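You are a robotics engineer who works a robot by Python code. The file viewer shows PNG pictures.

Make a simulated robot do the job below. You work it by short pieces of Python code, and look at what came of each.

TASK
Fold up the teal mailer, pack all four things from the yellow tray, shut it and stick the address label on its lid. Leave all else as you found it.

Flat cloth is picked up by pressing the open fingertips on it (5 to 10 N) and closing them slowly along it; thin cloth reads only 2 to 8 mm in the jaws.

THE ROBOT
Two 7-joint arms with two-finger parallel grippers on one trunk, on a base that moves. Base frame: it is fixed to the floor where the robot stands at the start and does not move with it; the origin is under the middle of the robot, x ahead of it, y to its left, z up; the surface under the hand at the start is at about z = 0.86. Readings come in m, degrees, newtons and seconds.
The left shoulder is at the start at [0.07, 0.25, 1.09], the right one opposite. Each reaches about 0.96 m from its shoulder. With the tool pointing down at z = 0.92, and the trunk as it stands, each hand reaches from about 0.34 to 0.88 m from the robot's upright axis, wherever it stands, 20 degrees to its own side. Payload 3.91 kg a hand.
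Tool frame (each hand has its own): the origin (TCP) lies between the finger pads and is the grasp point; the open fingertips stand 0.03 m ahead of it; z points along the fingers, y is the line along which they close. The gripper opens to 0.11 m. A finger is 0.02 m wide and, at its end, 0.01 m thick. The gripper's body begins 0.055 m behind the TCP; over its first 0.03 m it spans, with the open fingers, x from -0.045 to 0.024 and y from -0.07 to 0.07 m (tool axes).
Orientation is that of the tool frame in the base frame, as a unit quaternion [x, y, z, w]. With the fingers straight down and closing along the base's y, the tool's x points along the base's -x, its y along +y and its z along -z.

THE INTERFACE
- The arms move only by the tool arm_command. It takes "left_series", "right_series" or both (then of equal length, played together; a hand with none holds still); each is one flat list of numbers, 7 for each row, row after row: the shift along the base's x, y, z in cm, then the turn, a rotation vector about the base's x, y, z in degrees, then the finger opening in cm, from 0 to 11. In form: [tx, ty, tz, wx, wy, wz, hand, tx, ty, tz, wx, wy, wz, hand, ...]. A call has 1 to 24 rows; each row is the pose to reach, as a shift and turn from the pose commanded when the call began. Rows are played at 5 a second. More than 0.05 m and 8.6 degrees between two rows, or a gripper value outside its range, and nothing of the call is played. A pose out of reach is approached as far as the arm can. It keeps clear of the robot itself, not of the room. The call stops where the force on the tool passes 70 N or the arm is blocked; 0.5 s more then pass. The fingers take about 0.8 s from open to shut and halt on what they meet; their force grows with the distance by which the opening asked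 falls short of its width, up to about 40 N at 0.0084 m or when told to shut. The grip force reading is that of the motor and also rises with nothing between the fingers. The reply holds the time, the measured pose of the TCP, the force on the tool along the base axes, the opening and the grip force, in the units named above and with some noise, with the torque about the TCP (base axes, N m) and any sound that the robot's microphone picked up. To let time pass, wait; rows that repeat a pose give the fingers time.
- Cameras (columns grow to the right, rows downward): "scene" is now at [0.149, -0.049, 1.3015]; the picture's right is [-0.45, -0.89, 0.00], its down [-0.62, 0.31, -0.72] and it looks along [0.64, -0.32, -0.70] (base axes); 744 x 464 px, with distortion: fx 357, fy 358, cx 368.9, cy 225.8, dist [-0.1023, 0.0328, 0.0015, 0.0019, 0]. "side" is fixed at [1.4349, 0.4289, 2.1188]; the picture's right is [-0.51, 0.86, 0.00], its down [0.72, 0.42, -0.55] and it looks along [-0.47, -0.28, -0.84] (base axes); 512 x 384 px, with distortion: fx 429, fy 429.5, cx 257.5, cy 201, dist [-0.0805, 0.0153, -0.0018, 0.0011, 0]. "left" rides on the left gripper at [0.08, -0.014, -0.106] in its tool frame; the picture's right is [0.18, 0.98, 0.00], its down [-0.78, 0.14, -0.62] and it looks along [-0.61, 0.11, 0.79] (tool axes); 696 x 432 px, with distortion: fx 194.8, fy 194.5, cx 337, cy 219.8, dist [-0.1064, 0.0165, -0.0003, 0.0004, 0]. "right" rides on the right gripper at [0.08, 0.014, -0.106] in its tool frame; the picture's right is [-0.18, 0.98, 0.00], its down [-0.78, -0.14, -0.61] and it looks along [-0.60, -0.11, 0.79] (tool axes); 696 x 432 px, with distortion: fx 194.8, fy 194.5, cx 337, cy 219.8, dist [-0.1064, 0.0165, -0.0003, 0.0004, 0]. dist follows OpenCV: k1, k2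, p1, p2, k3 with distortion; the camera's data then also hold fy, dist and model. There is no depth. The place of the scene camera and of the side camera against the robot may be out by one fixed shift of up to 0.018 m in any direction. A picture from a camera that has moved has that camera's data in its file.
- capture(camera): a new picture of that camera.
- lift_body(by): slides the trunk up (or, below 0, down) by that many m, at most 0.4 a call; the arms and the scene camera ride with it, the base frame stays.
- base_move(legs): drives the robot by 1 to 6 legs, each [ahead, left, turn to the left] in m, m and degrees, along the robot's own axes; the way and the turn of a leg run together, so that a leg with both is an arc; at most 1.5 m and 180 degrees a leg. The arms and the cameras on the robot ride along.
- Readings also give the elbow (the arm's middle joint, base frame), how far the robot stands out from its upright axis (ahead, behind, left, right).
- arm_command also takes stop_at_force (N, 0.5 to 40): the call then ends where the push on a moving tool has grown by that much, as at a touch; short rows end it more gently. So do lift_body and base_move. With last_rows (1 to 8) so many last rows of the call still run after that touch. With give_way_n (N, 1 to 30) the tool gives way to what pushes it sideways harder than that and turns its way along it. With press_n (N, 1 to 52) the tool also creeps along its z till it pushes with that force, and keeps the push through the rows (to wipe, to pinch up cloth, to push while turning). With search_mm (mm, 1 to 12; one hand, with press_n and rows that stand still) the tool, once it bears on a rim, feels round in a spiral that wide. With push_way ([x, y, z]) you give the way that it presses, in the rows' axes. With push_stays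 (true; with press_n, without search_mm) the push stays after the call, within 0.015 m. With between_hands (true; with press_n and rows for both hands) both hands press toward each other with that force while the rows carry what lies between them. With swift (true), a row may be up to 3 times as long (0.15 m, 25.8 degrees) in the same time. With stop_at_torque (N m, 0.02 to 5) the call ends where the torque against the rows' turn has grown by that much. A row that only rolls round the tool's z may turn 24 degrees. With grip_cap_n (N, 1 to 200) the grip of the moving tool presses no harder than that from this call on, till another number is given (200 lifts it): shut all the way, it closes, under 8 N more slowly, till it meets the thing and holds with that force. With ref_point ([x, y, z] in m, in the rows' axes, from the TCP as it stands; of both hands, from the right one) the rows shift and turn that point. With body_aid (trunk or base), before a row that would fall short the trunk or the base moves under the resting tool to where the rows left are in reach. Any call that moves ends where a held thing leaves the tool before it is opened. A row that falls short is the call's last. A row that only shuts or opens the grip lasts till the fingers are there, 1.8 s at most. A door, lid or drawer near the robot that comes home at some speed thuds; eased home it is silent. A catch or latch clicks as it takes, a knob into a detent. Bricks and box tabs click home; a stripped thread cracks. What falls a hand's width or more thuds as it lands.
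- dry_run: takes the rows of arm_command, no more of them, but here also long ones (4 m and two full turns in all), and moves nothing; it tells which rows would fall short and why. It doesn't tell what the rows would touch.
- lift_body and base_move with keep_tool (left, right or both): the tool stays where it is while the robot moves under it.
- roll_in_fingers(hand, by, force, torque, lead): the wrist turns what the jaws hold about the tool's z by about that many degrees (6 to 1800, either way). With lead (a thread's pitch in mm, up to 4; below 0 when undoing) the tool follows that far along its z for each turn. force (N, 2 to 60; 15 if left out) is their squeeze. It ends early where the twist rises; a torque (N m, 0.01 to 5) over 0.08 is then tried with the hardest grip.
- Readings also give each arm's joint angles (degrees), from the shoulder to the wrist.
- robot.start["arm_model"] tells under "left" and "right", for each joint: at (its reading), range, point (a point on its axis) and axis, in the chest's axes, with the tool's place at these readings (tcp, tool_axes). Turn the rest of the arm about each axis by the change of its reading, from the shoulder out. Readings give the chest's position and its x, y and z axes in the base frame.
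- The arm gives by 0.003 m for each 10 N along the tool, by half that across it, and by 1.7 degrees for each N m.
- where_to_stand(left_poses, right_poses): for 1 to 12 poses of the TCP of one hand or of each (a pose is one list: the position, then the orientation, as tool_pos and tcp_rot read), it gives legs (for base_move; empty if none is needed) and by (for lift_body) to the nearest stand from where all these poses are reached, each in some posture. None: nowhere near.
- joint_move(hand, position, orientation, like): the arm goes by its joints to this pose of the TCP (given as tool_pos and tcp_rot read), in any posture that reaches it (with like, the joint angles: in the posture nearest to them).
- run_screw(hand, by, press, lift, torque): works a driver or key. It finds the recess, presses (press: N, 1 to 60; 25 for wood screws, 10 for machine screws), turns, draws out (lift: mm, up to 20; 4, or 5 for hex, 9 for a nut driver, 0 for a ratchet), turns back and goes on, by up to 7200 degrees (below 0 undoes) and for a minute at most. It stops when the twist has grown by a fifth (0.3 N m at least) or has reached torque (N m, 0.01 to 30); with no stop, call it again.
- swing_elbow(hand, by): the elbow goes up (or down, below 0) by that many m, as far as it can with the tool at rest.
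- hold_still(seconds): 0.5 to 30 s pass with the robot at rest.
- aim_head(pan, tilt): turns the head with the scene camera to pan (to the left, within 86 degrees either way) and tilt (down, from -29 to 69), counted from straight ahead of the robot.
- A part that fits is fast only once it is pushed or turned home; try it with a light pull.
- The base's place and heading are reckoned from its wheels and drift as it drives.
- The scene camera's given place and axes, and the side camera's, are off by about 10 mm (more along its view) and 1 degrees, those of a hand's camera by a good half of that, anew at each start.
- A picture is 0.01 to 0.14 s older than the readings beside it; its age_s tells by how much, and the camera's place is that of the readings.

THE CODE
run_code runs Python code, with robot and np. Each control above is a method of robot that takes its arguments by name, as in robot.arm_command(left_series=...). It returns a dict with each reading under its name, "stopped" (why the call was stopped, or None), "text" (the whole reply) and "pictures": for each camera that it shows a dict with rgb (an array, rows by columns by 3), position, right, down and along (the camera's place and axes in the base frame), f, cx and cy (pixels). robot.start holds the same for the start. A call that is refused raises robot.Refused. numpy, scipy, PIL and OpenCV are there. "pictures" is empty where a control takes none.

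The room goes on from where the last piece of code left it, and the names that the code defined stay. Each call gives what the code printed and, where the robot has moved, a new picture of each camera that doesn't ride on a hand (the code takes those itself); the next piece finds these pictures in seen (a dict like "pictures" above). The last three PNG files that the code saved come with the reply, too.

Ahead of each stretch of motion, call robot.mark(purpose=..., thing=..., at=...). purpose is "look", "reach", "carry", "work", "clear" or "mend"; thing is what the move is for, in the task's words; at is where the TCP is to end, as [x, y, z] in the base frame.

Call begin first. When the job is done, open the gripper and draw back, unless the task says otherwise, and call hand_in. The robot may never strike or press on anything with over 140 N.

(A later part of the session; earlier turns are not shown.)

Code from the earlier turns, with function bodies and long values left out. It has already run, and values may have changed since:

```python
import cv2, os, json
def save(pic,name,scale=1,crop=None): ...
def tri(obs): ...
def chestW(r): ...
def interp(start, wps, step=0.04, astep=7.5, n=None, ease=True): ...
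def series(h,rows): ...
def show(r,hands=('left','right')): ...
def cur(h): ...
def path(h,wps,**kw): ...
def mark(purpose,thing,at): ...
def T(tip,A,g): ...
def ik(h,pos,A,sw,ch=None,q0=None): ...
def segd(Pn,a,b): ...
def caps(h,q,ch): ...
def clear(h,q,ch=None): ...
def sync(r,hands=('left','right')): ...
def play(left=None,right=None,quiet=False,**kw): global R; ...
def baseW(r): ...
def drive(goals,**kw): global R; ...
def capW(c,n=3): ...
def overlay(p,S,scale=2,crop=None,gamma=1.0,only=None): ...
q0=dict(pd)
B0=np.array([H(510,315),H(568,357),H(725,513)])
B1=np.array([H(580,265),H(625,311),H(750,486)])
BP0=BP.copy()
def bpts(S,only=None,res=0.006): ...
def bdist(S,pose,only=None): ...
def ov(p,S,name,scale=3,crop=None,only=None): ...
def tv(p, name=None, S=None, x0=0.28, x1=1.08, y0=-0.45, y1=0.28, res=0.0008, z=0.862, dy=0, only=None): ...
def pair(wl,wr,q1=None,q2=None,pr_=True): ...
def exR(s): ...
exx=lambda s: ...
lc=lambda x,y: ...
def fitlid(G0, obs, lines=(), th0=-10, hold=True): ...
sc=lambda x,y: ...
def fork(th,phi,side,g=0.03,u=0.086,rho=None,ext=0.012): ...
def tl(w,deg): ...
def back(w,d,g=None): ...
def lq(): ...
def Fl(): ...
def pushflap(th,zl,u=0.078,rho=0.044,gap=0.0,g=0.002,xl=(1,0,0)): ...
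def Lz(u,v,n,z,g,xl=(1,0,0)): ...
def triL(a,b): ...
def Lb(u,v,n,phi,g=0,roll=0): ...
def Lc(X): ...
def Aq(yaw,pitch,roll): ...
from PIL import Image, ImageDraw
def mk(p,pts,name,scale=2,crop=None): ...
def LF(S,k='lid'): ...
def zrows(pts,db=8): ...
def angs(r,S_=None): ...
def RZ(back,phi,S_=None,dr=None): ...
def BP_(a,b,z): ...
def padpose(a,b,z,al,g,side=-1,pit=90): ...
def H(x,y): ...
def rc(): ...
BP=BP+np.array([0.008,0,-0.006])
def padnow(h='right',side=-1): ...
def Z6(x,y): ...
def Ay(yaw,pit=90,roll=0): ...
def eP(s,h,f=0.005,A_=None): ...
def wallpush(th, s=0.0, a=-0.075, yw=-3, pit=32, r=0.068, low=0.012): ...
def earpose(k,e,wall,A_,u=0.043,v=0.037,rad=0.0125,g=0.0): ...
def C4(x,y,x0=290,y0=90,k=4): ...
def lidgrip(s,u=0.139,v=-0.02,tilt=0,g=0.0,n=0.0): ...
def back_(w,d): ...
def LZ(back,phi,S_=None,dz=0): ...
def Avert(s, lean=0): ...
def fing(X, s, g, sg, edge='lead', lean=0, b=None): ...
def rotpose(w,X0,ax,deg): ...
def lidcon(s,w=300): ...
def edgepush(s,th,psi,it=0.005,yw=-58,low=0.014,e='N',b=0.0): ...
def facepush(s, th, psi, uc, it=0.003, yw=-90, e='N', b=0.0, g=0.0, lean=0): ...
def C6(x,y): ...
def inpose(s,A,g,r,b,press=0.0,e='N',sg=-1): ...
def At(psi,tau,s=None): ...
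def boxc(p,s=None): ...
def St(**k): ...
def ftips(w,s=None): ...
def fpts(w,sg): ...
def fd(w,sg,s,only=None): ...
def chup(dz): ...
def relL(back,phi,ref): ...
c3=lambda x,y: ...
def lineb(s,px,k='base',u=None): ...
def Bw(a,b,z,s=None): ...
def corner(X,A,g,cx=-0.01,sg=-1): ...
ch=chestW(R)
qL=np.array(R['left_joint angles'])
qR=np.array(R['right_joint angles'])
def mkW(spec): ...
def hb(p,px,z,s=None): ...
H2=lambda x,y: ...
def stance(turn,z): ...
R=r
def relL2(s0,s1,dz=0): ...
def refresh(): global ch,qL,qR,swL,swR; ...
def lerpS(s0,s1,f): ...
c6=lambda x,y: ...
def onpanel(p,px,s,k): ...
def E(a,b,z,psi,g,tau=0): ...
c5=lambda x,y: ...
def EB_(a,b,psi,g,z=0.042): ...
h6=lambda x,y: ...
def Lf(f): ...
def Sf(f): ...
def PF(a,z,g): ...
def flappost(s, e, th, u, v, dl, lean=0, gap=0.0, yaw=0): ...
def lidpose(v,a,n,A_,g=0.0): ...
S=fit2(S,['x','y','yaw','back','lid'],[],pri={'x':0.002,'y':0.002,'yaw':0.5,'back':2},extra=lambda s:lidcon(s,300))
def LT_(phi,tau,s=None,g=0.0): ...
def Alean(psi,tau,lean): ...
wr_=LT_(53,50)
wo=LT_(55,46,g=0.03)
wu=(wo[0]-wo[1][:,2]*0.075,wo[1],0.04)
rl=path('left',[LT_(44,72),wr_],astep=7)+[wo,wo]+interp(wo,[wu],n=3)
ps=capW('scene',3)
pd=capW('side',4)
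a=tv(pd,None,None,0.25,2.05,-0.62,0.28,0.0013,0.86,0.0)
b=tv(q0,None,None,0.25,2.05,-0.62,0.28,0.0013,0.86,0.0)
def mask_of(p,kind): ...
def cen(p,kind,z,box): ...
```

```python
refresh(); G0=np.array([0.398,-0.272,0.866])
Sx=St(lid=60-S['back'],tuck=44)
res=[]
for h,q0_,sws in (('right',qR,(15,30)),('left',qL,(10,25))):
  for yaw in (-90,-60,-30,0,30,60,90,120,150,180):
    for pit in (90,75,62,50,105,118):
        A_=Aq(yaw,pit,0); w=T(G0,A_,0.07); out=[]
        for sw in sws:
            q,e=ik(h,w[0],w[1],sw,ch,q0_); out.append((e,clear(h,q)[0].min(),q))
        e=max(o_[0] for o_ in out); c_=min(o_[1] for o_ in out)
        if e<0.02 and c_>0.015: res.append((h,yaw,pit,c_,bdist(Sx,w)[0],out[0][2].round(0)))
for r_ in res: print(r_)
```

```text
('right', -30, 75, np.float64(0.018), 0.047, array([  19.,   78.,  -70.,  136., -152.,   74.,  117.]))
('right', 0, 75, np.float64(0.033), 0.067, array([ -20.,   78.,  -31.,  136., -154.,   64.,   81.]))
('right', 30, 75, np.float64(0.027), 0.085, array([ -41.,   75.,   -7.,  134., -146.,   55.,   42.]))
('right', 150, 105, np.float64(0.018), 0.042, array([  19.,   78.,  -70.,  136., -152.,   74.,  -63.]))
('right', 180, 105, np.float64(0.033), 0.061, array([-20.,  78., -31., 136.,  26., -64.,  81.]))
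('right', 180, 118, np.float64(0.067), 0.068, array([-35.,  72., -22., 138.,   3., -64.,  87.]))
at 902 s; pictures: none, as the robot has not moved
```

```python
def stance2(dx,dy,turn,z):
    p,M_=stance(turn,z); return (p+np.array([dx,dy,0]),M_)
print(ch[0])
for st_ in [(-0.09,0,0,1.33),(-0.09,0,0,1.42),(-0.09,0,-12,1.36),(-0.06,0,-17,1.40)]:
    c_=stance2(*st_); print(st_)
    for yaw,pit in [(0,90),(0,80),(0,70),(-25,72),(-45,70),(20,75)]:
        w=T(G0,Aq(yaw,pit,0),0.07); out=[]
        for sw in (15,30):
            q,e=ik('right',w[0],w[1],sw,c_,qR); out.append((round(e,2),float(clear('right',q,c_)[0].min())))
        print('   pick',yaw,pit,out,q.round(0),bdist(Sx,w)[0])
    for z in (1.15,0.91):
      for yaw,pit in [(20,70),(20,55)]:
        w=T([0.785,0.085,z],Aq(yaw,pit,0),0.0); q,e=ik('right',w[0],w[1],20,c_,qR); print('   lay',z,pit,round(e,2),q.round(0),clear('right',q,c_)[0].min(),bdist(Sx,w)[0])
```

```text
[0.0039 0.002  1.3281]
(-0.09, 0, 0, 1.33)
   pick 0 90 [(np.float64(0.0), -0.0), (np.float64(0.0), -0.008)] [  94.   72. -138.  119. -114.   51.   72.] 0.055
   pick 0 80 [(np.float64(0.0), 0.032), (np.float64(0.0), 0.025)] [  91.   75. -138.  124. -133.   50.   85.] 0.067
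   pick 0 70 [(np.float64(0.0), 0.065), (np.float64(0.0), 0.057)] [  83.   77. -134.  127. -153.   53.   96.] 0.068
   pick -25 72 [(np.float64(0.0), 0.056), (np.float64(0.0), 0.044)] [  87.   70. -136.  126. -145.   61.  121.] 0.053
   pick -45 70 [(np.float64(0.0), 0.048), (np.float64(0.0), 0.035)] [  87.   65. -137.  125. -140.   68.  142.] 0.042
   pick 20 75 [(np.float64(0.0), 0.04), (np.float64(0.0), 0.036)] [  88.   79. -136.  125. -140.   45.   66.] 0.084
   lay 1.15 70 0.0 [ 100.   16. -111.   48.  -80.   66.   29.] 0.221 0.137
   lay 1.15 55 0.0 [ 101.   24. -112.   66.  -98.   52.   46.] 0.206 0.112
   lay 0.91 70 0.0 [  79.    9. -112.   33.  -84.   50.   24.] 0.151 0.019
   lay 0.91 55 0.0 [  80.   18. -113.   52. -112.   36.   51.] 0.11 0.002
(-0.09, 0, 0, 1.42)
   pick 0 90 [(np.float64(0.0), -0.001), (np.float64(0.0), -0.008)] [  67.   68. -119.  108. -121.   47.   72.] 0.055
   pick 0 80 [(np.float64(0.0), 0.032), (np.float64(0.0), 0.024)] [  61.   70. -116.  113. -141.   47.   86.] 0.067
   pick 0 70 [(np.float64(0.0), 0.065), (np.float64(0.0), 0.057)] [  53.   71. -111.  116. -161.   49.   99.] 0.068
   pick -25 72 [(np.float64(0.0), 0.056), (np.float64(0.0), 0.044)] [  62.   66. -120.  115. -153.   57.  123.] 0.053
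   pick -45 70 [(np.float64(0.0), 0.049), (np.float64(0.0), 0.037)] [  67.   61. -125.  114. -147.   64.  144.] 0.042
   pick 20 75 [(np.float64(0.0), 0.04), (np.float64(0.0), 0.035)] [  52.   73. -108.  113. -149.   41.   68.] 0.084
   lay 1.15 70 0.0 [  93.   16. -111.   47.  -84.   59.   30.] 0.266 0.137
   lay 1.15 55 0.0 [  94.   23. -113.   64. -105.   46.   50.] 0.251 0.112
   lay 0.91 70 0.55 [  69.   -3. -129.    6.  -57.   44.    7.] 0.224 0.019
   lay 0.91 55 0.0 [  70.   11. -113.   36. -108.   29.   44.] 0.158 0.002
(-0.09, 0, -12, 1.36)
   pick 0 90 [(np.float64(0.0), 0.0), (np.float64(0.0), -0.006)] [  87.   52. -132.  108. -110.   49.   69.] 0.055
   pick 0 80 [(np.float64(0.0), 0.032), (np.float64(0.0), 0.026)] [  86.   54. -133.  114. -129.   48.   84.] 0.067
   pick 0 70 [(np.float64(0.0), 0.065), (np.float64(0.0), 0.058)] [  83.   56. -134.  118. -149.   50.   98.] 0.068
   pick -25 72 [(np.float64(0.0), 0.057), (np.float64(0.0), 0.047)] [  84.   51. -134.  116. -141.   58.  121.] 0.053
   pick -45 70 [(np.float64(0.0), 0.051), (np.float64(0.0), 0.042)] [  85.   46. -134.  115. -136.   64.  141.] 0.042
   pick 20 75 [(np.float64(0.0), 0.04), (np.float64(0.0), 0.036)] [  84.   58. -133.  115. -136.   42.   67.] 0.084
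   lay 1.15 70 0.14 [  91.  -15. -126.    6.  -56.   68.    6.] 0.271 0.137
   lay 1.15 55 0.0 [  95.    3. -110.   46.  -92.   49.   35.] 0.222 0.112
   lay 0.91 70 2.35 [  73.  -15. -139.    6.  -49.   44.    7.] 0.204 0.019
   lay 0.91 55 0.05 [  71.  -15. -132.    6.  -61.   33.   10.] 0.199 0.002
(-0.06, 0, -17, 1.4)
   pick 0 90 [(np.float64(0.0), -0.002), (np.float64(0.0), -0.008)] [  81.   45. -131.  105. -114.   47.   72.] 0.055
   pick 0 80 [(np.float64(0.0), 0.031), (np.float64(0.0), 0.024)] [  80.   47. -132.  110. -134.   47.   87.] 0.067
   pick 0 70 [(np.float64(0.0), 0.063), (np.float64(0.0), 0.056)] [  77.   49. -133.  114. -154.   49.  101.] 0.068
   pick -25 72 [(np.float64(0.0), 0.055), (np.float64(0.0), 0.044)] [  79.   43. -134.  113. -145.   57.  124.] 0.053
   pick -45 70 [(np.float64(0.0), 0.048), (np.float64(0.0), 0.039)] [  80.   39. -135.  111. -139.   63.  143.] 0.042
   pick 20 75 [(np.float64(0.0), 0.039), (np.float64(0.0), 0.035)] [  78.   51. -132.  112. -142.   41.   70.] 0.084
   lay 1.15 70 0.0 [  89.  -18. -111.   11.  -74.   65.   10.] 0.275 0.137
   lay 1.15 55 0.0 [  92.   -2. -111.   47.  -95.   47.   38.] 0.237 0.112
   lay 0.91 70 2.88 [  69.  -20. -138.    6.  -54.   41.    8.] 0.208 0.019
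   lay 0.91 55 0.76 [  67.  -20. -145.    6.  -52.   28.   11.] 0.202 0.002
at 902 s; pictures: none, as the robot has not moved
```

```python
def armbox(h,q,s,c_=None):
    B=bpts(s); return round(min(segd(B,a,b)-r_ for a,b,r_ in caps(h,q,c_ or chestW(R))[:3]),3)
sync(R,('right',)); c=cur('right')
Apk=Aq(0,76,0)
w1=(c[0]+np.array([0.01,0,0.085]),c[1],0.0); w2=T([0.52,-0.235,1.0],Apk,0.07)
wl=(np.array([0.40,0.30,1.20]),Aq(17,85,0),0.04)
n=10; rr=path('right',[w1,w2],n=n); rl=path('left',[(cur('left')[0]+np.array([-0.02,0.08,0.04]),cur('left')[1],0.04),wl],n=n)
try: series('left',rl)
except Exception as e: print(e)
n=13; rr=path('right',[w1,w2],n=n); rl=path('left',[(cur('left')[0]+np.array([-0.02,0.08,0.04]),cur('left')[1],0.04),wl],n=n)
refresh(); swR=20
for a_,b_ in list(zip(rl,rr))[::2]: print(pair(a_,b_,pr_=False),bdist(Sx,b_)[0],bdist(Sx,a_)[0])
mark('reach','purple cloth',G0)
r=play(left=rl,right=rr); rc()
b0=baseW(R); drive([(b0[0]-0.09,b0[1],b0[2])]); rc()
```

```text
(0.134, np.float64(0.024), np.float64(0.294)) 0.002 0.017
(0.166, np.float64(0.051), np.float64(0.302)) 0.004 0.056
(0.205, np.float64(0.071), np.float64(0.322)) 0.013 0.105
(0.237, np.float64(0.07), np.float64(0.332)) 0.033 0.156
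(np.float64(0.293), np.float64(0.068), np.float64(0.294)) 0.047 0.209
(np.float64(0.346), np.float64(0.041), np.float64(0.268)) 0.062 0.263
(np.float64(0.36), np.float64(0.02), np.float64(0.258)) 0.07 0.304
t 905.7 stopped: None
  left tcp [0.3989 0.3    1.2025] tip [0.4015 0.3007 1.1726] z [ 0.08  0.02 -1.  ] F [-0.6 -0.4  0.2] T [0.03 0.02 0.02] w 0.0402 gf 0.0 
     elbow [0.18 0.61 1.39] [102.9, 46.6, -93.7, 124.9, 95.5, -88.3, -101.9]
  right tcp [ 0.5116 -0.2386  1.0303] tip [ 0.5187 -0.2386  1.0012] z [ 0.24 -0.   -0.97] F [ 0.2 -0.9 -0.3] T [0.01 0.   0.02] w 0.0699 gf 0.0 
     elbow [ 0.34 -0.57  1.33] [101.7, 80.3, -124.4, 133.5, -119.0, 68.5, 77.1]
  >> left joints allow a turn about the tool's z of: [70.0, -270.0]
  >> right joints allow a turn about the tool's z of: [90.0, -250.0]
swivel 13 [0.212 0.057 0.056 0.015 0.096] door 0.262 arms 0.36
t 907.4 stopped: None
  left tcp [0.3109 0.2998 1.2017] tip [0.3134 0.3006 1.1718] z [ 0.08  0.02 -1.  ] F [-0.3  0.7  0.3] T [0.01 0.01 0.01] w 0.0402 gf 0.1 
     elbow [0.09 0.61 1.39] [102.8, 46.5, -93.8, 124.7, 95.4, -88.3, -102.0]
  right tcp [ 0.4224 -0.2372  1.0308] tip [ 0.4295 -0.2372  1.0017] z [ 0.24 -0.   -0.97] F [-0.2  0.3 -0.5] T [-0.04  0.02 -0.01] w 0.0699 gf 0.0 
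     elbow [ 0.24 -0.57  1.33] [101.6, 80.2, -124.4, 133.4, -119.0, 68.4, 77.1]
base [-0.0922  0.0023 17.    ]
swivel 13 [0.271 0.077 0.056 0.023 0.079] door 0.346 arms 0.36
at 907 s; pictures: scene, side
```

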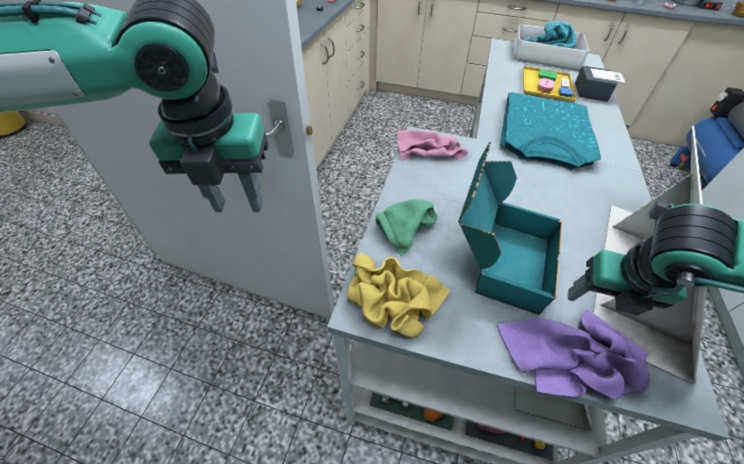

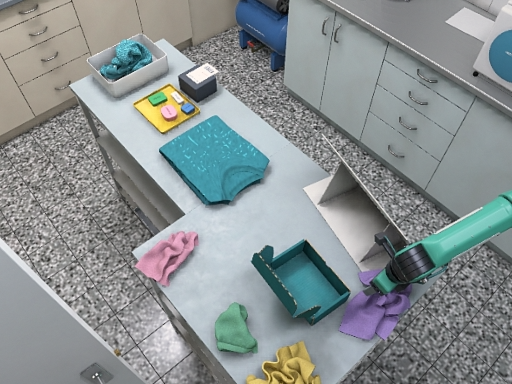

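```python
Apk=Aq(0,74,0); refresh()
Wp=[T([0.388,-0.25,0.95],Apk,0.07),T([0.396,-0.272,0.895],Apk,0.07)]
rr=path('right',Wp,step=0.03)
print([pair(cur('left'),w,pr_=False)[1] for w in rr])
mark('reach','purple cloth',T(G0,Apk,0)[0])
r=play(right=rr); rc()
w=T([0.398,-0.272,0.858],Apk,0.07)
r=play(right=path('right',[w],n=5),stop_at_force=6); rc()
pr=capW('right',2); save(pr,'a.png',2,(0,0,696,320))
```

```text
[np.float64(0.027), np.float64(0.041), np.float64(0.056), np.float64(0.057), np.float64(0.054), np.float64(0.052)]
t 909.2 stopped: None
  right tcp [ 0.3869 -0.2733  0.9238] tip [ 0.3951 -0.2732  0.8949] z [ 0.27  0.   -0.96] F [-0.5  0.6  0.2] T [-0.03  0.    0.01] w 0.0699 gf 0.1 
     elbow [ 0.23 -0.57  1.3 ] [76.5, 82.1, -119.8, 129.9, -140.8, 56.6, 84.2]
  >> right joints allow a turn about the tool's z of: [90.0, -260.0]
swivel 23 [0.268 0.051 0.065 0.055 0.064] door 0.346 arms 0.36
t 911.0 stopped: stopped in row 4 (right hand): the force on the tool changed by as much as was asked; the commanded pose now lies on the row's line, as far along as the tool got
  right tcp [ 0.388  -0.2719  0.9043] tip [ 0.3961 -0.2722  0.8754] z [ 0.27 -0.01 -0.96] F [-0.3  0.   3.1] T [-0.14  0.04 -0.02] w 0.0699 gf 0.2 
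     elbow [ 0.24 -0.56  1.29] [74.0, 79.7, -119.9, 127.8, -143.2, 55.6, 86.8]
  >> right joints allow a turn about the tool's z of: [90.0, -260.0]
  >> stopped in row 4 (right hand): the force on the tool changed by as much as was asked; the commanded pose now lies on the row's line, as far along as the tool got
swivel 24 [0.256 0.051 0.071 0.062 0.076] door 0.347 arms 0.36
at 911 s; pictures: scene, side, a.png
```

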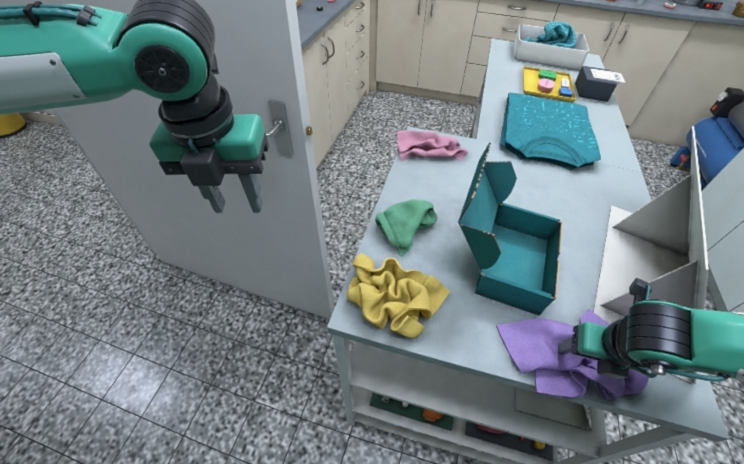

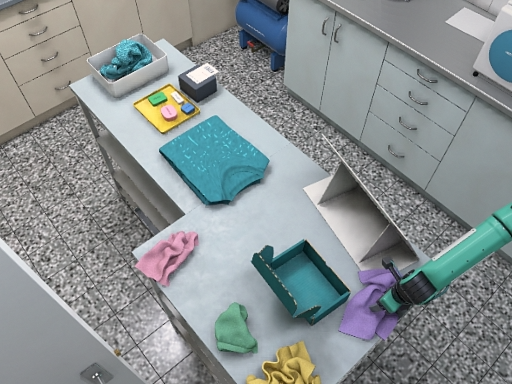

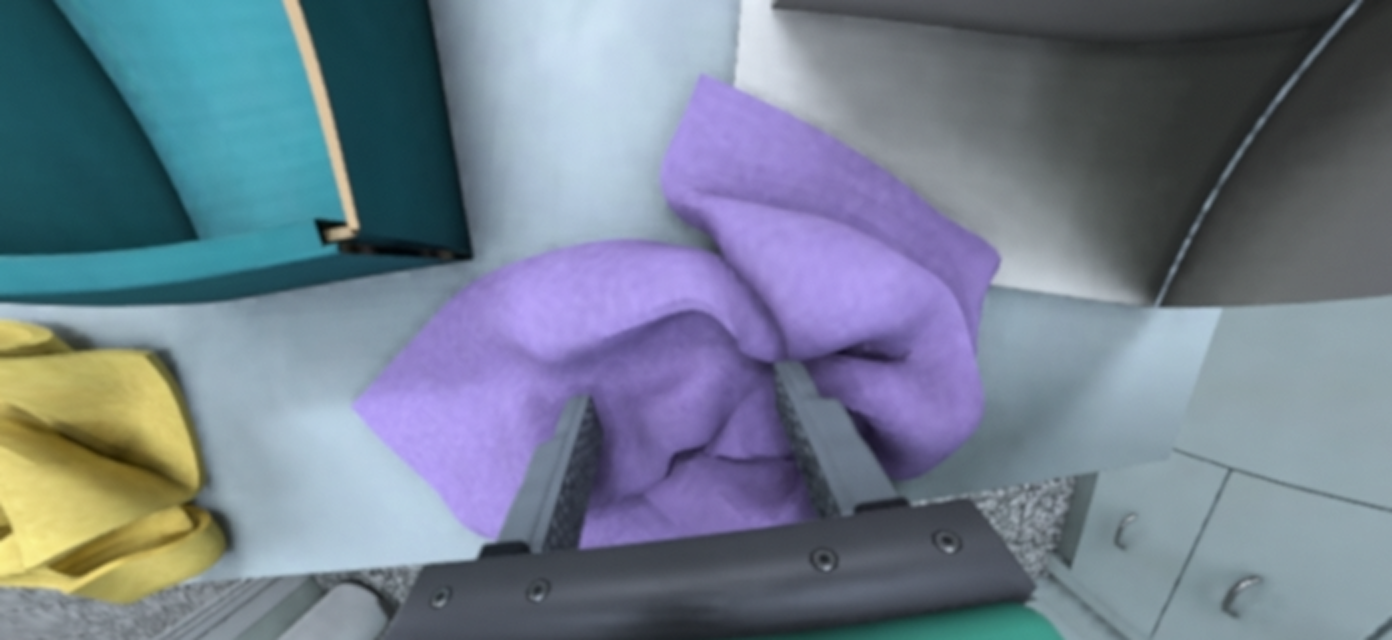

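```python
c=cur('right')
rows=[(c[0],c[1],g) for g in (0.07,0.07,0.063,0.055,0.047,0.039,0.031,0.023,0.015,0.007,0.0,0.0)]
mark('work','purple cloth',c[0])
r=play(right=rows,press_n=7,push_way=[0,0,-1])
w=T([0.385,-0.245,0.96],Apk,0.0)
mark('carry','purple cloth',w[0])
r=play(right=path('right',[w],n=4)); rc()
pr=capW('right',2); save(pr,'a.png',2,(0,0,696,320))
```

```text
t 913.8 stopped: None
  right tcp [ 0.3877 -0.2718  0.9031] tip [ 0.3961 -0.2719  0.8743] z [ 0.28 -0.   -0.96] F [ 0.4 -1.1  5.7] T [-0.14  0.02  0.01] w 0.0123 gf 39.4 
     elbow [ 0.24 -0.56  1.29] [73.3, 79.6, -119.6, 127.8, -144.3, 55.4, 87.3]
  >> right joints allow a turn about the tool's z of: [90.0, -260.0]
t 915.5 stopped: None
  right tcp [ 0.3782 -0.2465  0.9893] tip [ 0.3863 -0.2464  0.9604] z [ 0.27  0.   -0.96] F [-0.7  0.8 -0.6] T [-0.1  -0.03 -0.05] w 0.0118 gf 38.7 
     elbow [ 0.22 -0.58  1.31] [79.4, 83.6, -112.2, 137.9, -132.9, 66.7, 82.7]
  >> right joints allow a turn about the tool's z of: [90.0, -260.0]
swivel 15 [0.275 0.081 0.075 0.062 0.064] door 0.346 arms 0.36
at 916 s; pictures: scene, side, a.png
```

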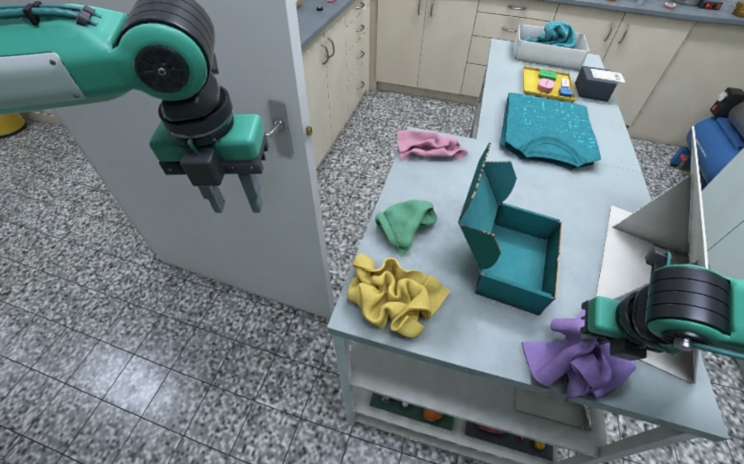

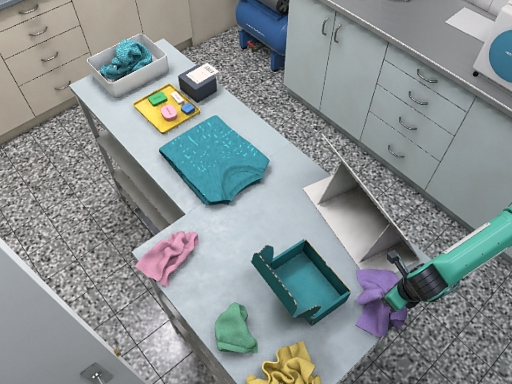

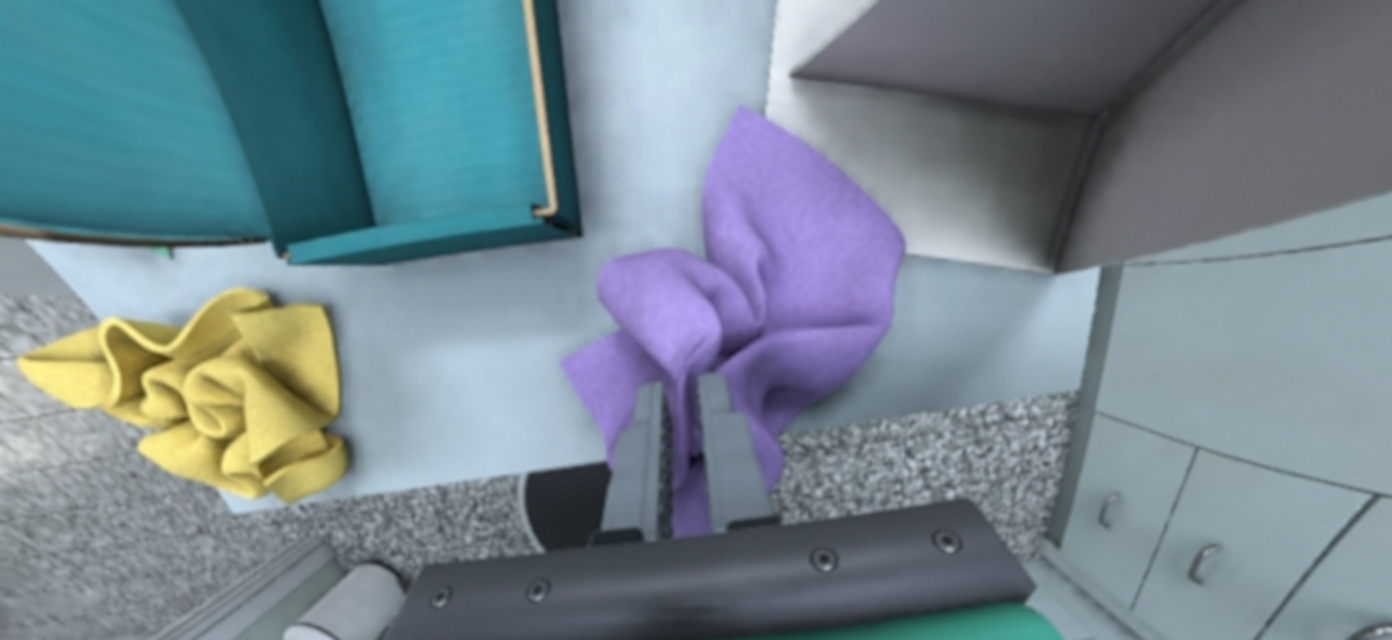

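```python
Wc=[T([0.415,-0.215,1.04],Aq(0,78,0),0.0),T([0.43,-0.205,1.14],Aq(0,76,0),0.0),T([0.47,-0.20,1.22],Aq(0,68,0),0.0)]
rr=path('right',Wc,step=0.035); refresh()
for w in rr[::2]: pair(cur('left'),w)
r=play(right=rr); rc()
ps=capW('scene',2); pd=capW('side',2); save(pd,'d.png',4,(230,170,450,360))
```

```text
[ 102.   46.  -93.  124.   95.  -89. -102.] 0.0 [  91.   82. -122.  137. -129.   67.   82.] 0.0 arm 0.36 g 0.41 door 0.342 board 0.053
[ 102.   46.  -93.  124.   95.  -89. -102.] 0.0 [ 117.   76. -135.  136. -112.   70.   80.] 0.0 arm 0.36 g 0.374 door 0.342 board 0.046
[ 102.   46.  -93.  124.   95.  -89. -102.] 0.0 [ 136.   73. -143.  137. -101.   72.   78.] 0.0 arm 0.339 g 0.361 door 0.342 board 0.083
[ 102.   46.  -93.  124.   95.  -89. -102.] 0.0 [ 148.   70. -145.  135.  -94.   74.   76.] 0.0 arm 0.33 g 0.356 door 0.342 board 0.134
[ 102.   46.  -93.  124.   95.  -89. -102.] 0.0 [ 153.   68. -144.  132.  -92.   75.   74.] 0.0 arm 0.333 g 0.357 door 0.342 board 0.173
t 917.9 stopped: None
  right tcp [ 0.4567 -0.1999  1.2462] tip [ 0.468  -0.1998  1.2184] z [ 0.37  0.   -0.93] F [-0.8  0.3  0.4] T [-0.06  0.03  0.01] w 0.0118 gf 38.0 
     elbow [ 0.27 -0.55  1.37] [107.7, 75.7, -91.4, 133.1, -97.5, 92.3, 73.3]
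  >> right joints allow a turn about the tool's z of: [100.0, -240.0]
swivel -4 [0.268 0.227 0.218 0.175 0.261] door 0.346 arms 0.332
at 918 s; pictures: scene, side, d.png
```

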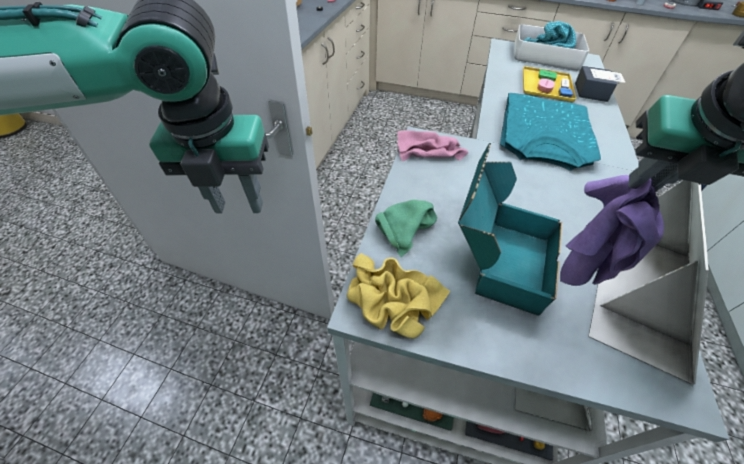

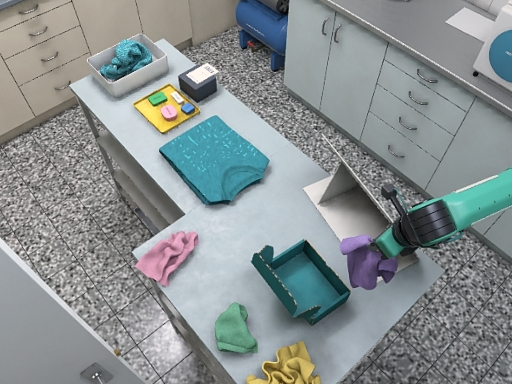

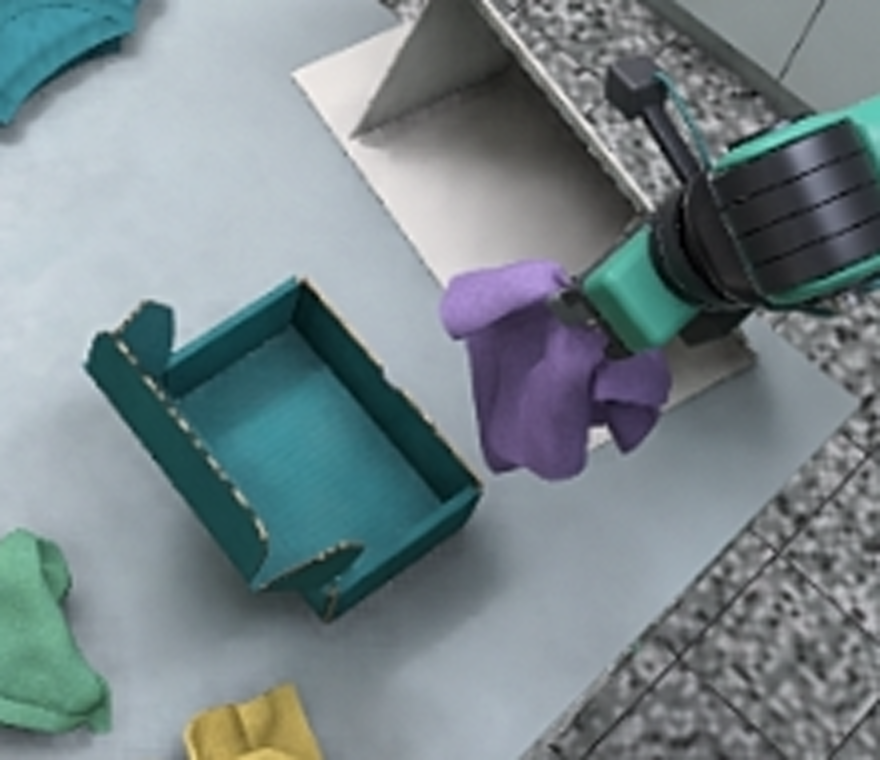

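```python
print(tri([(ps,568,281),(pd,*C4(505,470,230,170,4))]),tri([(ps,585,187),(pd,*C4(450,310,230,170,4))]))
Wc=[T([0.72,-0.17,1.25],Aq(5,62,0),0.0),T([0.805,-0.05,1.24],Aq(12,60,0),0.0),T([0.80,0.085,1.14],Aq(12,66,0),0.0)]
rr=path('right',Wc,step=0.035); refresh(); swR=10
for w in rr[::3]+[rr[-1]]: pair(cur('left'),w)
for z,pit in [(1.05,68),(0.97,70),(0.915,70)]:
    w=T([0.795,0.09,z],Aq(10,pit,0),0.0)
    for sw in (10,25):
        q,e=ik('right',w[0],w[1],sw,ch,qR); print(z,sw,q.round(0),round(e,2),armbox('right',q,Sx),bdist(Sx,w)[0])
mark('carry','purple cloth',[0.79,0.09,0.94])
r=play(right=rr); rc(); ps=capW('scene',2); pd=capW('side',2); save(pd,'d.png',4,(120,150,370,360))
```

```text
(array([ 0.4536, -0.1785,  1.0077]), [0.01592502817685781, 0.015925028176857828]) (array([ 0.5285, -0.1587,  1.1515]), [0.0066272670902558775, 0.006627267090255749])
[ 102.   46.  -93.  124.   95.  -89. -102.] 0.0 [ 143.   70. -133.  130.  -94.   79.   73.] 0.0 arm 0.335 g 0.359 door 0.342 board 0.173
[ 102.   46.  -93.  124.   95.  -89. -102.] 0.0 [ 129.   64. -121.  114.  -96.   76.   63.] 0.0 arm 0.36 g 0.379 door 0.342 board 0.194
[ 102.   46.  -93.  124.   95.  -89. -102.] 0.0 [ 119.   57. -113.   96.  -96.   72.   52.] 0.0 arm 0.36 g 0.413 door 0.342 board 0.218
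[ 102.   46.  -93.  124.   95.  -89. -102.] 0.0 [ 111.   46. -107.   80.  -96.   69.   44.] 0.0 arm 0.36 g 0.414 door 0.342 board 0.229
[ 102.   46.  -93.  124.   95.  -89. -102.] 0.0 [ 104.   34. -103.   65.  -95.   67.   38.] 0.0 arm 0.36 g 0.385 door 0.342 board 0.207
[ 102.   46.  -93.  124.   95.  -89. -102.] 0.0 [  98.   23. -101.   56.  -96.   68.   40.] 0.0 arm 0.347 g 0.329 door 0.342 board 0.193
[ 102.   46.  -93.  124.   95.  -89. -102.] 0.0 [  95.   17. -100.   49.  -96.   67.   40.] 0.0 arm 0.317 g 0.301 door 0.342 board 0.197
1.05 10 [  88.   14. -101.   45.  -98.   63.   42.] 0.0 0.106 0.066
1.05 25 [  93.   13. -116.   45.  -84.   57.   42.] 0.0 0.106 0.066
0.97 10 [  81.   10. -101.   35.  -97.   59.   37.] 0.0 0.05 0.043
0.97 25 [  86.    9. -117.   35.  -82.   54.   37.] 0.0 0.056 0.043
0.915 10 [  76.    6. -102.   26.  -95.   55.   33.] 0.0 0.008 0.03
0.915 25 [  80.    5. -117.   26.  -80.   51.   32.] 0.0 0.014 0.03
t 922.8 stopped: None
  right tcp [0.7905 0.0842 1.169 ] tip [0.8024 0.0866 1.1416] z [ 0.4   0.08 -0.91] F [ 1.3 -0.2 -0.1] T [-0.02 -0.03 -0.14] w 0.0114 gf 37.1 
     elbow [ 0.45 -0.2   1.35] [92.8, 17.4, -93.6, 49.1, -101.4, 70.6, 39.3]
  >> right joints allow a turn about the tool's z of: [130.0, -210.0]
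swivel 4 [0.186 0.199 0.437 0.394 0.494] door 0.347 arms 0.32
at 923 s; pictures: scene, side, d.png
```

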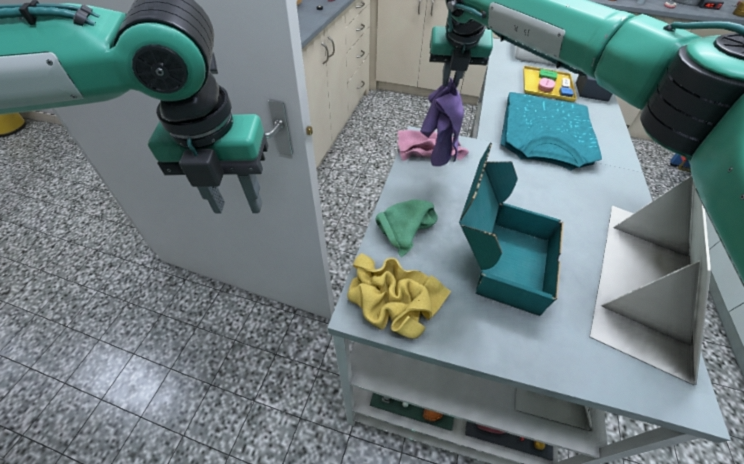

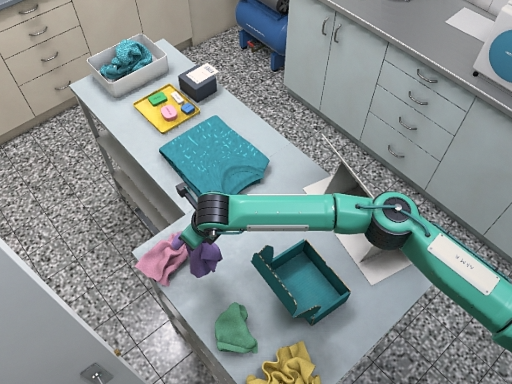

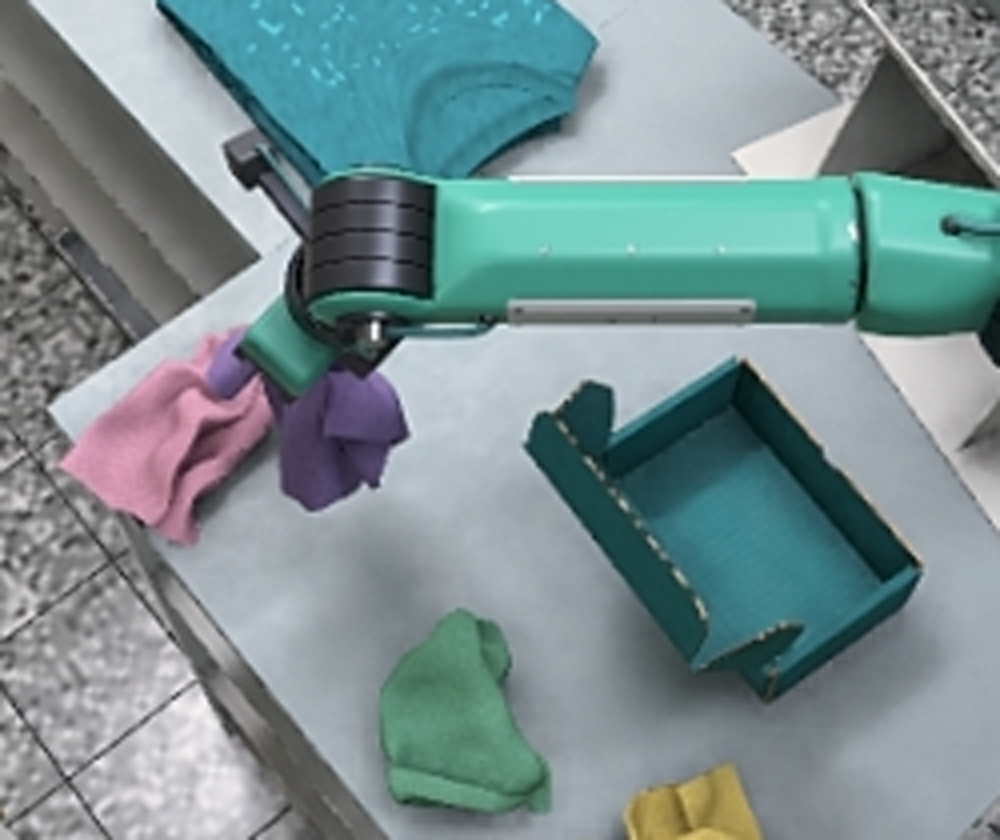

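```python
Wc=[T([0.795,0.062,1.075],Aq(12,70,0),0.0),T([0.795,0.125,1.0],Aq(14,70,0),0.0),T([0.79,0.10,0.955],Aq(12,73,0),0.0)]
refresh()
for w in Wc:
    q,e=ik('right',w[0],w[1],5,ch,qR); print(q.round(0),round(e,2),armbox('right',q,Sx),bdist(Sx,w)[0])
rr=path('right',Wc,step=0.025)
r=play(right=rr); print(armbox('right',np.array(R['right_joint angles']),Sx))
ps=capW('scene',2); pd=capW('side',2); pr=capW('right',2); save(pr,'a.png',2,(0,0,696,320)); print(cen(ps,'purple',0.885,(0.6,1.0,-0.1,0.3)),cen(pd,'purple',0.885,(0.6,1.0,-0.1,0.3)))
```

```text
[ 88.  19. -95.  48. -99.  68.  37.] 0.0 0.109 0.074
[ 82.   6. -96.  31. -98.  62.  31.] 0.0 0.079 0.077
[ 79.   7. -96.  28. -97.  62.  30.] 0.0 0.042 0.047
t 927.8 stopped: None
  right tcp [0.7839 0.0982 0.985 ] tip [0.7925 0.1001 0.9563] z [ 0.29  0.06 -0.96] F [ 0.2  0.5 -0.3] T [-0.03 -0.04 -0.06] w 0.0113 gf 37.1 
     elbow [ 0.43 -0.14  1.25] [78.7, 7.8, -94.1, 30.6, -100.2, 62.4, 31.7]
  >> right joints allow a turn about the tool's z of: [140.0, -200.0]
0.043
(array([0.8  , 0.101]), np.float64(0.0182)) (array([0.78 , 0.146]), np.float64(0.0114))
at 928 s; pictures: scene, side, a.png
```

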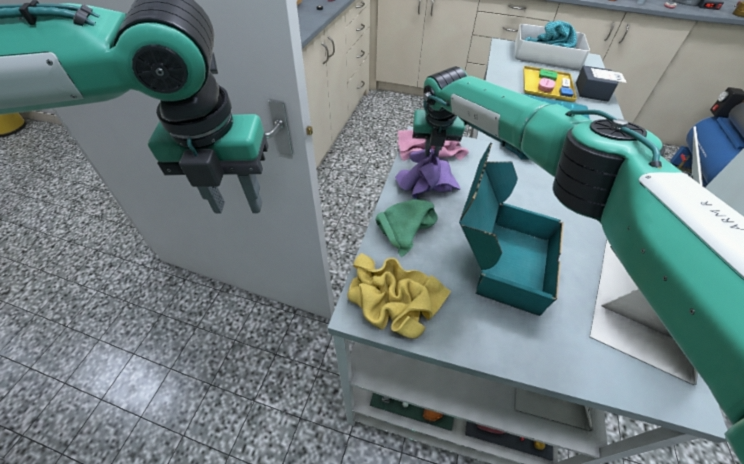

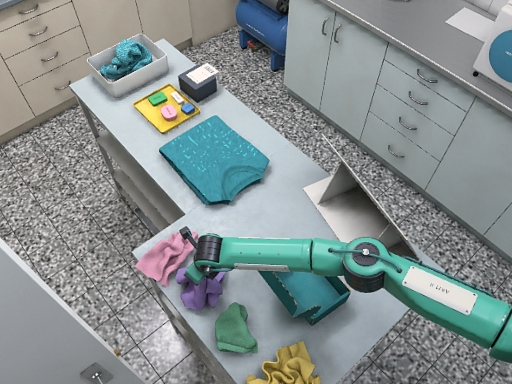

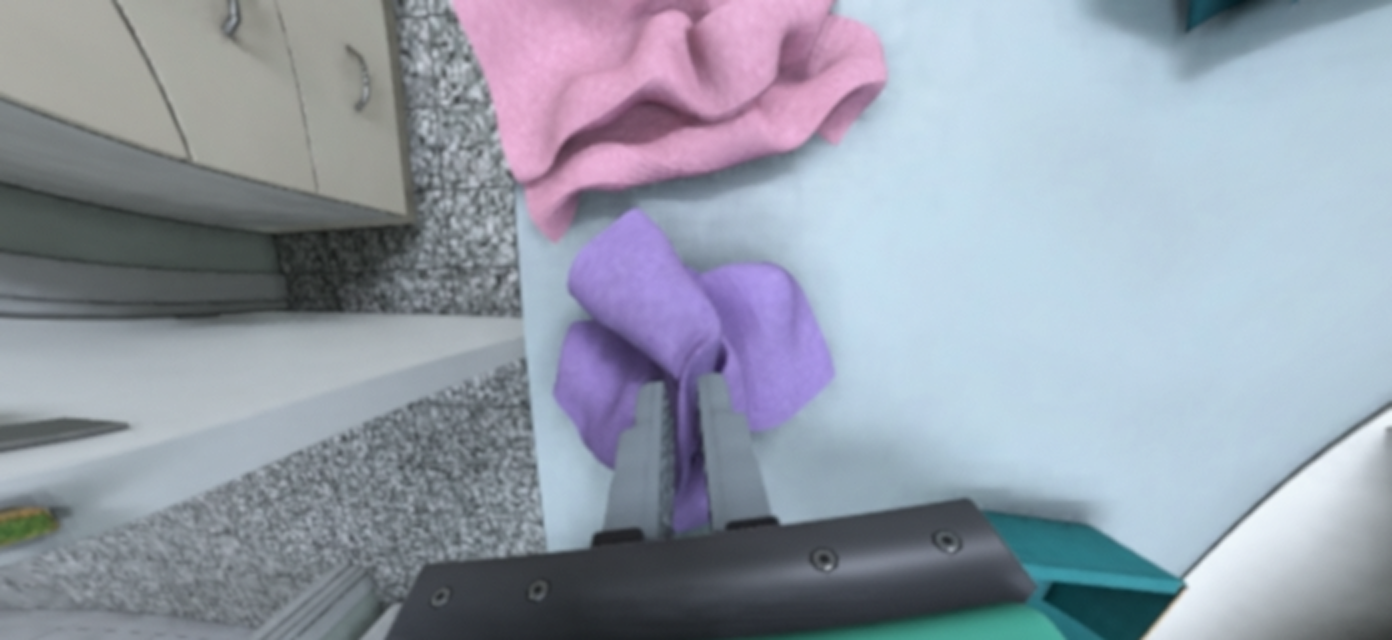

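```python
Ad=Aq(12,73,0)
w1=T([0.786,0.09,0.942],Ad,0.0); w2=(w1[0],Ad,0.06); w3=T([0.78,0.07,1.06],Aq(10,72,0),0.06); w4=T([0.70,-0.20,1.19],Aq(0,75,0),0.05)
rr=path('right',[w1],n=2)+[w2]*2+interp(w2,[w3,w4],step=0.04)
print([bdist(Sx,w)[0] for w in rr[4:]])
mark('clear','purple cloth',w4[0])
r=play(right=rr); rc()
ps=capW('scene',3); pd=capW('side',4); pr=capW('right',2); save(pr,'a.png',2)
print(cen(ps,'purple',0.88,(0.6,1.0,-0.1,0.3)),cen(pd,'purple',0.88,(0.6,1.0,-0.1,0.3)))
refresh()
for BPx,nm in ((BP,'now'),(BP0,'restored')):
  for a_,pit in [(0.0,90),(0.0,70),(0.05,80),(0.05,60)]:
    w=T(Bw(a_,-0.071,0.04),Ay(0,pit),0.03); out=[]
    for sw in (12,25,38):
        q,e=ik('right',w[0],w[1],sw,ch,qR); C=caps('right',q,ch); out.append(round(min(segd(BPx,a,b)-r_ for a,b,r_ in C),3))
    print(nm,a_,pit,out,bdist(Sx,w,['lid','dustN','dustF','tuck','topF'])[0])
```

```text
[0.037, 0.042, 0.049, 0.055, 0.061, 0.065, 0.055, 0.055, 0.075, 0.106, 0.14, 0.158]
t 932.2 stopped: None
  right tcp [ 0.6913 -0.2011  1.2193] tip [ 0.6991 -0.2011  1.1903] z [ 0.26  0.   -0.97] F [ 0.6  0.4 -0.2] T [-0.04  0.02  0.02] w 0.0504 gf 0.1 
     elbow [ 0.37 -0.46  1.37] [100.2, 56.6, -93.8, 86.2, -95.8, 84.5, 46.5]
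  >> right joints allow a turn about the tool's z of: [120.0, -210.0]
swivel 0 [0.202 0.194 0.222 0.175 0.263] door 0.346 arms 0.36
(array([0.788, 0.1  ]), np.float64(0.0229)) (array([0.785, 0.131]), np.float64(0.0215))
now 0.0 90 [np.float64(-0.002), np.float64(0.021), np.float64(0.04)] 0.08
now 0.0 70 [np.float64(-0.018), np.float64(0.005), np.float64(0.026)] 0.059
now 0.05 80 [np.float64(-0.003), np.float64(0.019), np.float64(0.039)] 0.044
now 0.05 60 [np.float64(-0.028), np.float64(-0.005), np.float64(0.017)] 0.047
restored 0.0 90 [np.float64(-0.024), np.float64(-0.009), np.float64(0.004)] 0.08
restored 0.0 70 [np.float64(-0.035), np.float64(-0.018), np.float64(-0.001)] 0.059
restored 0.05 80 [np.float64(-0.027), np.float64(-0.011), np.float64(0.002)] 0.044
restored 0.05 60 [np.float64(-0.046), np.float64(-0.028), np.float64(-0.011)] 0.047
at 932 s; pictures: scene, side, a.png
```

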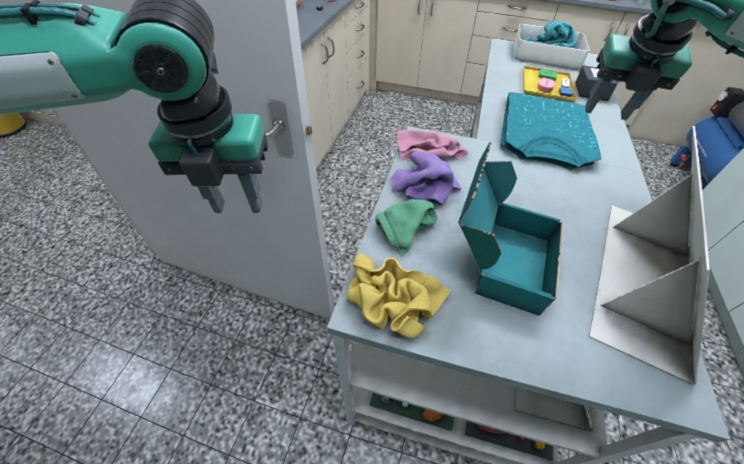

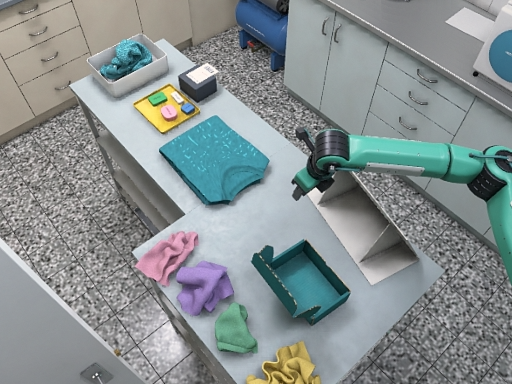

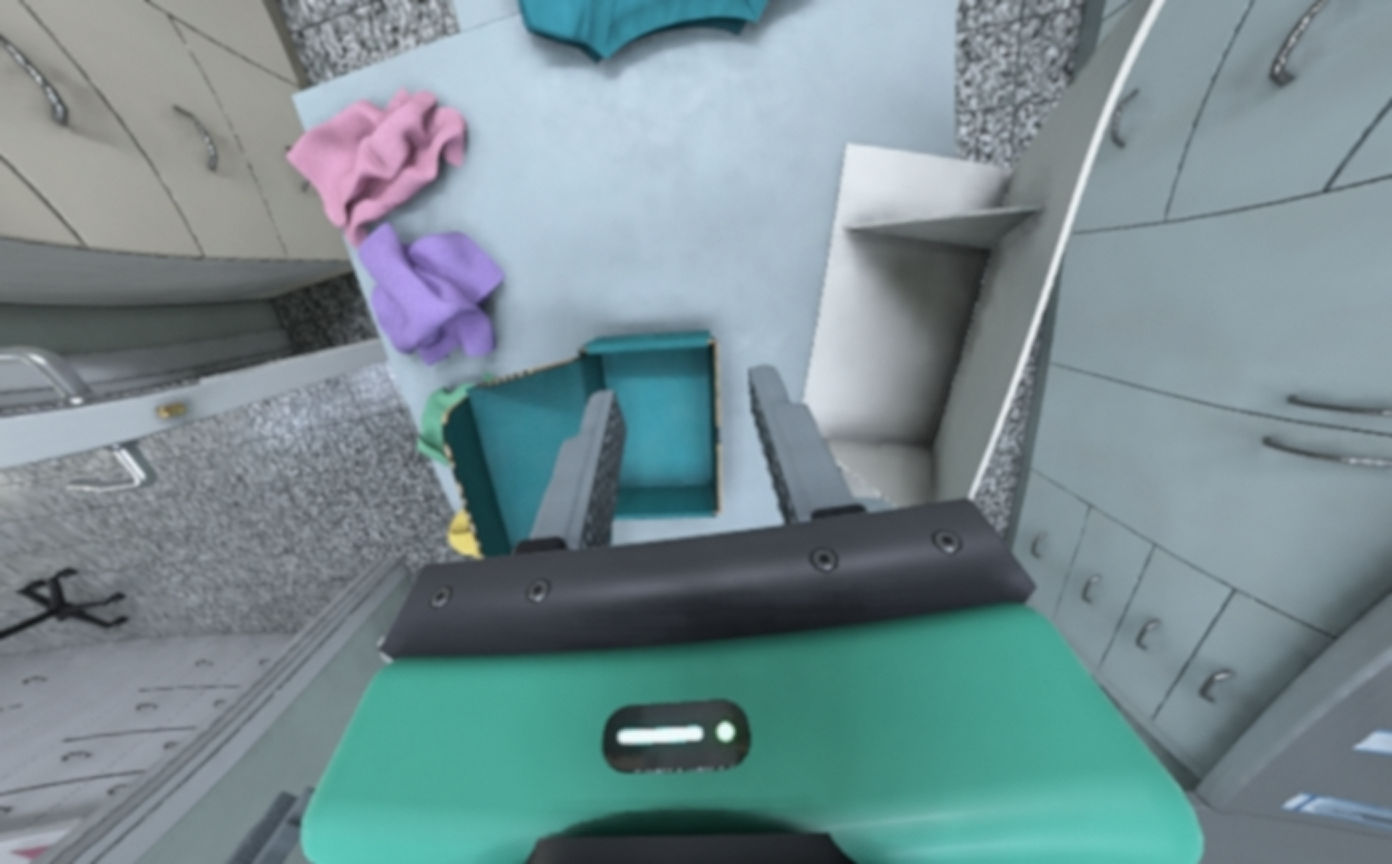

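```python
Image.fromarray(np.hstack([overlay(q0,None,scale=6,crop=(265,125,435,300)),overlay(pd,None,scale=6,crop=(285,120,435,295))])).save('a.png')
Image.fromarray(overlay(ps,None,scale=4,crop=(570,110,744,400))).save('b.png')
```

```text
at 932 s; pictures: a.png, b.png
```

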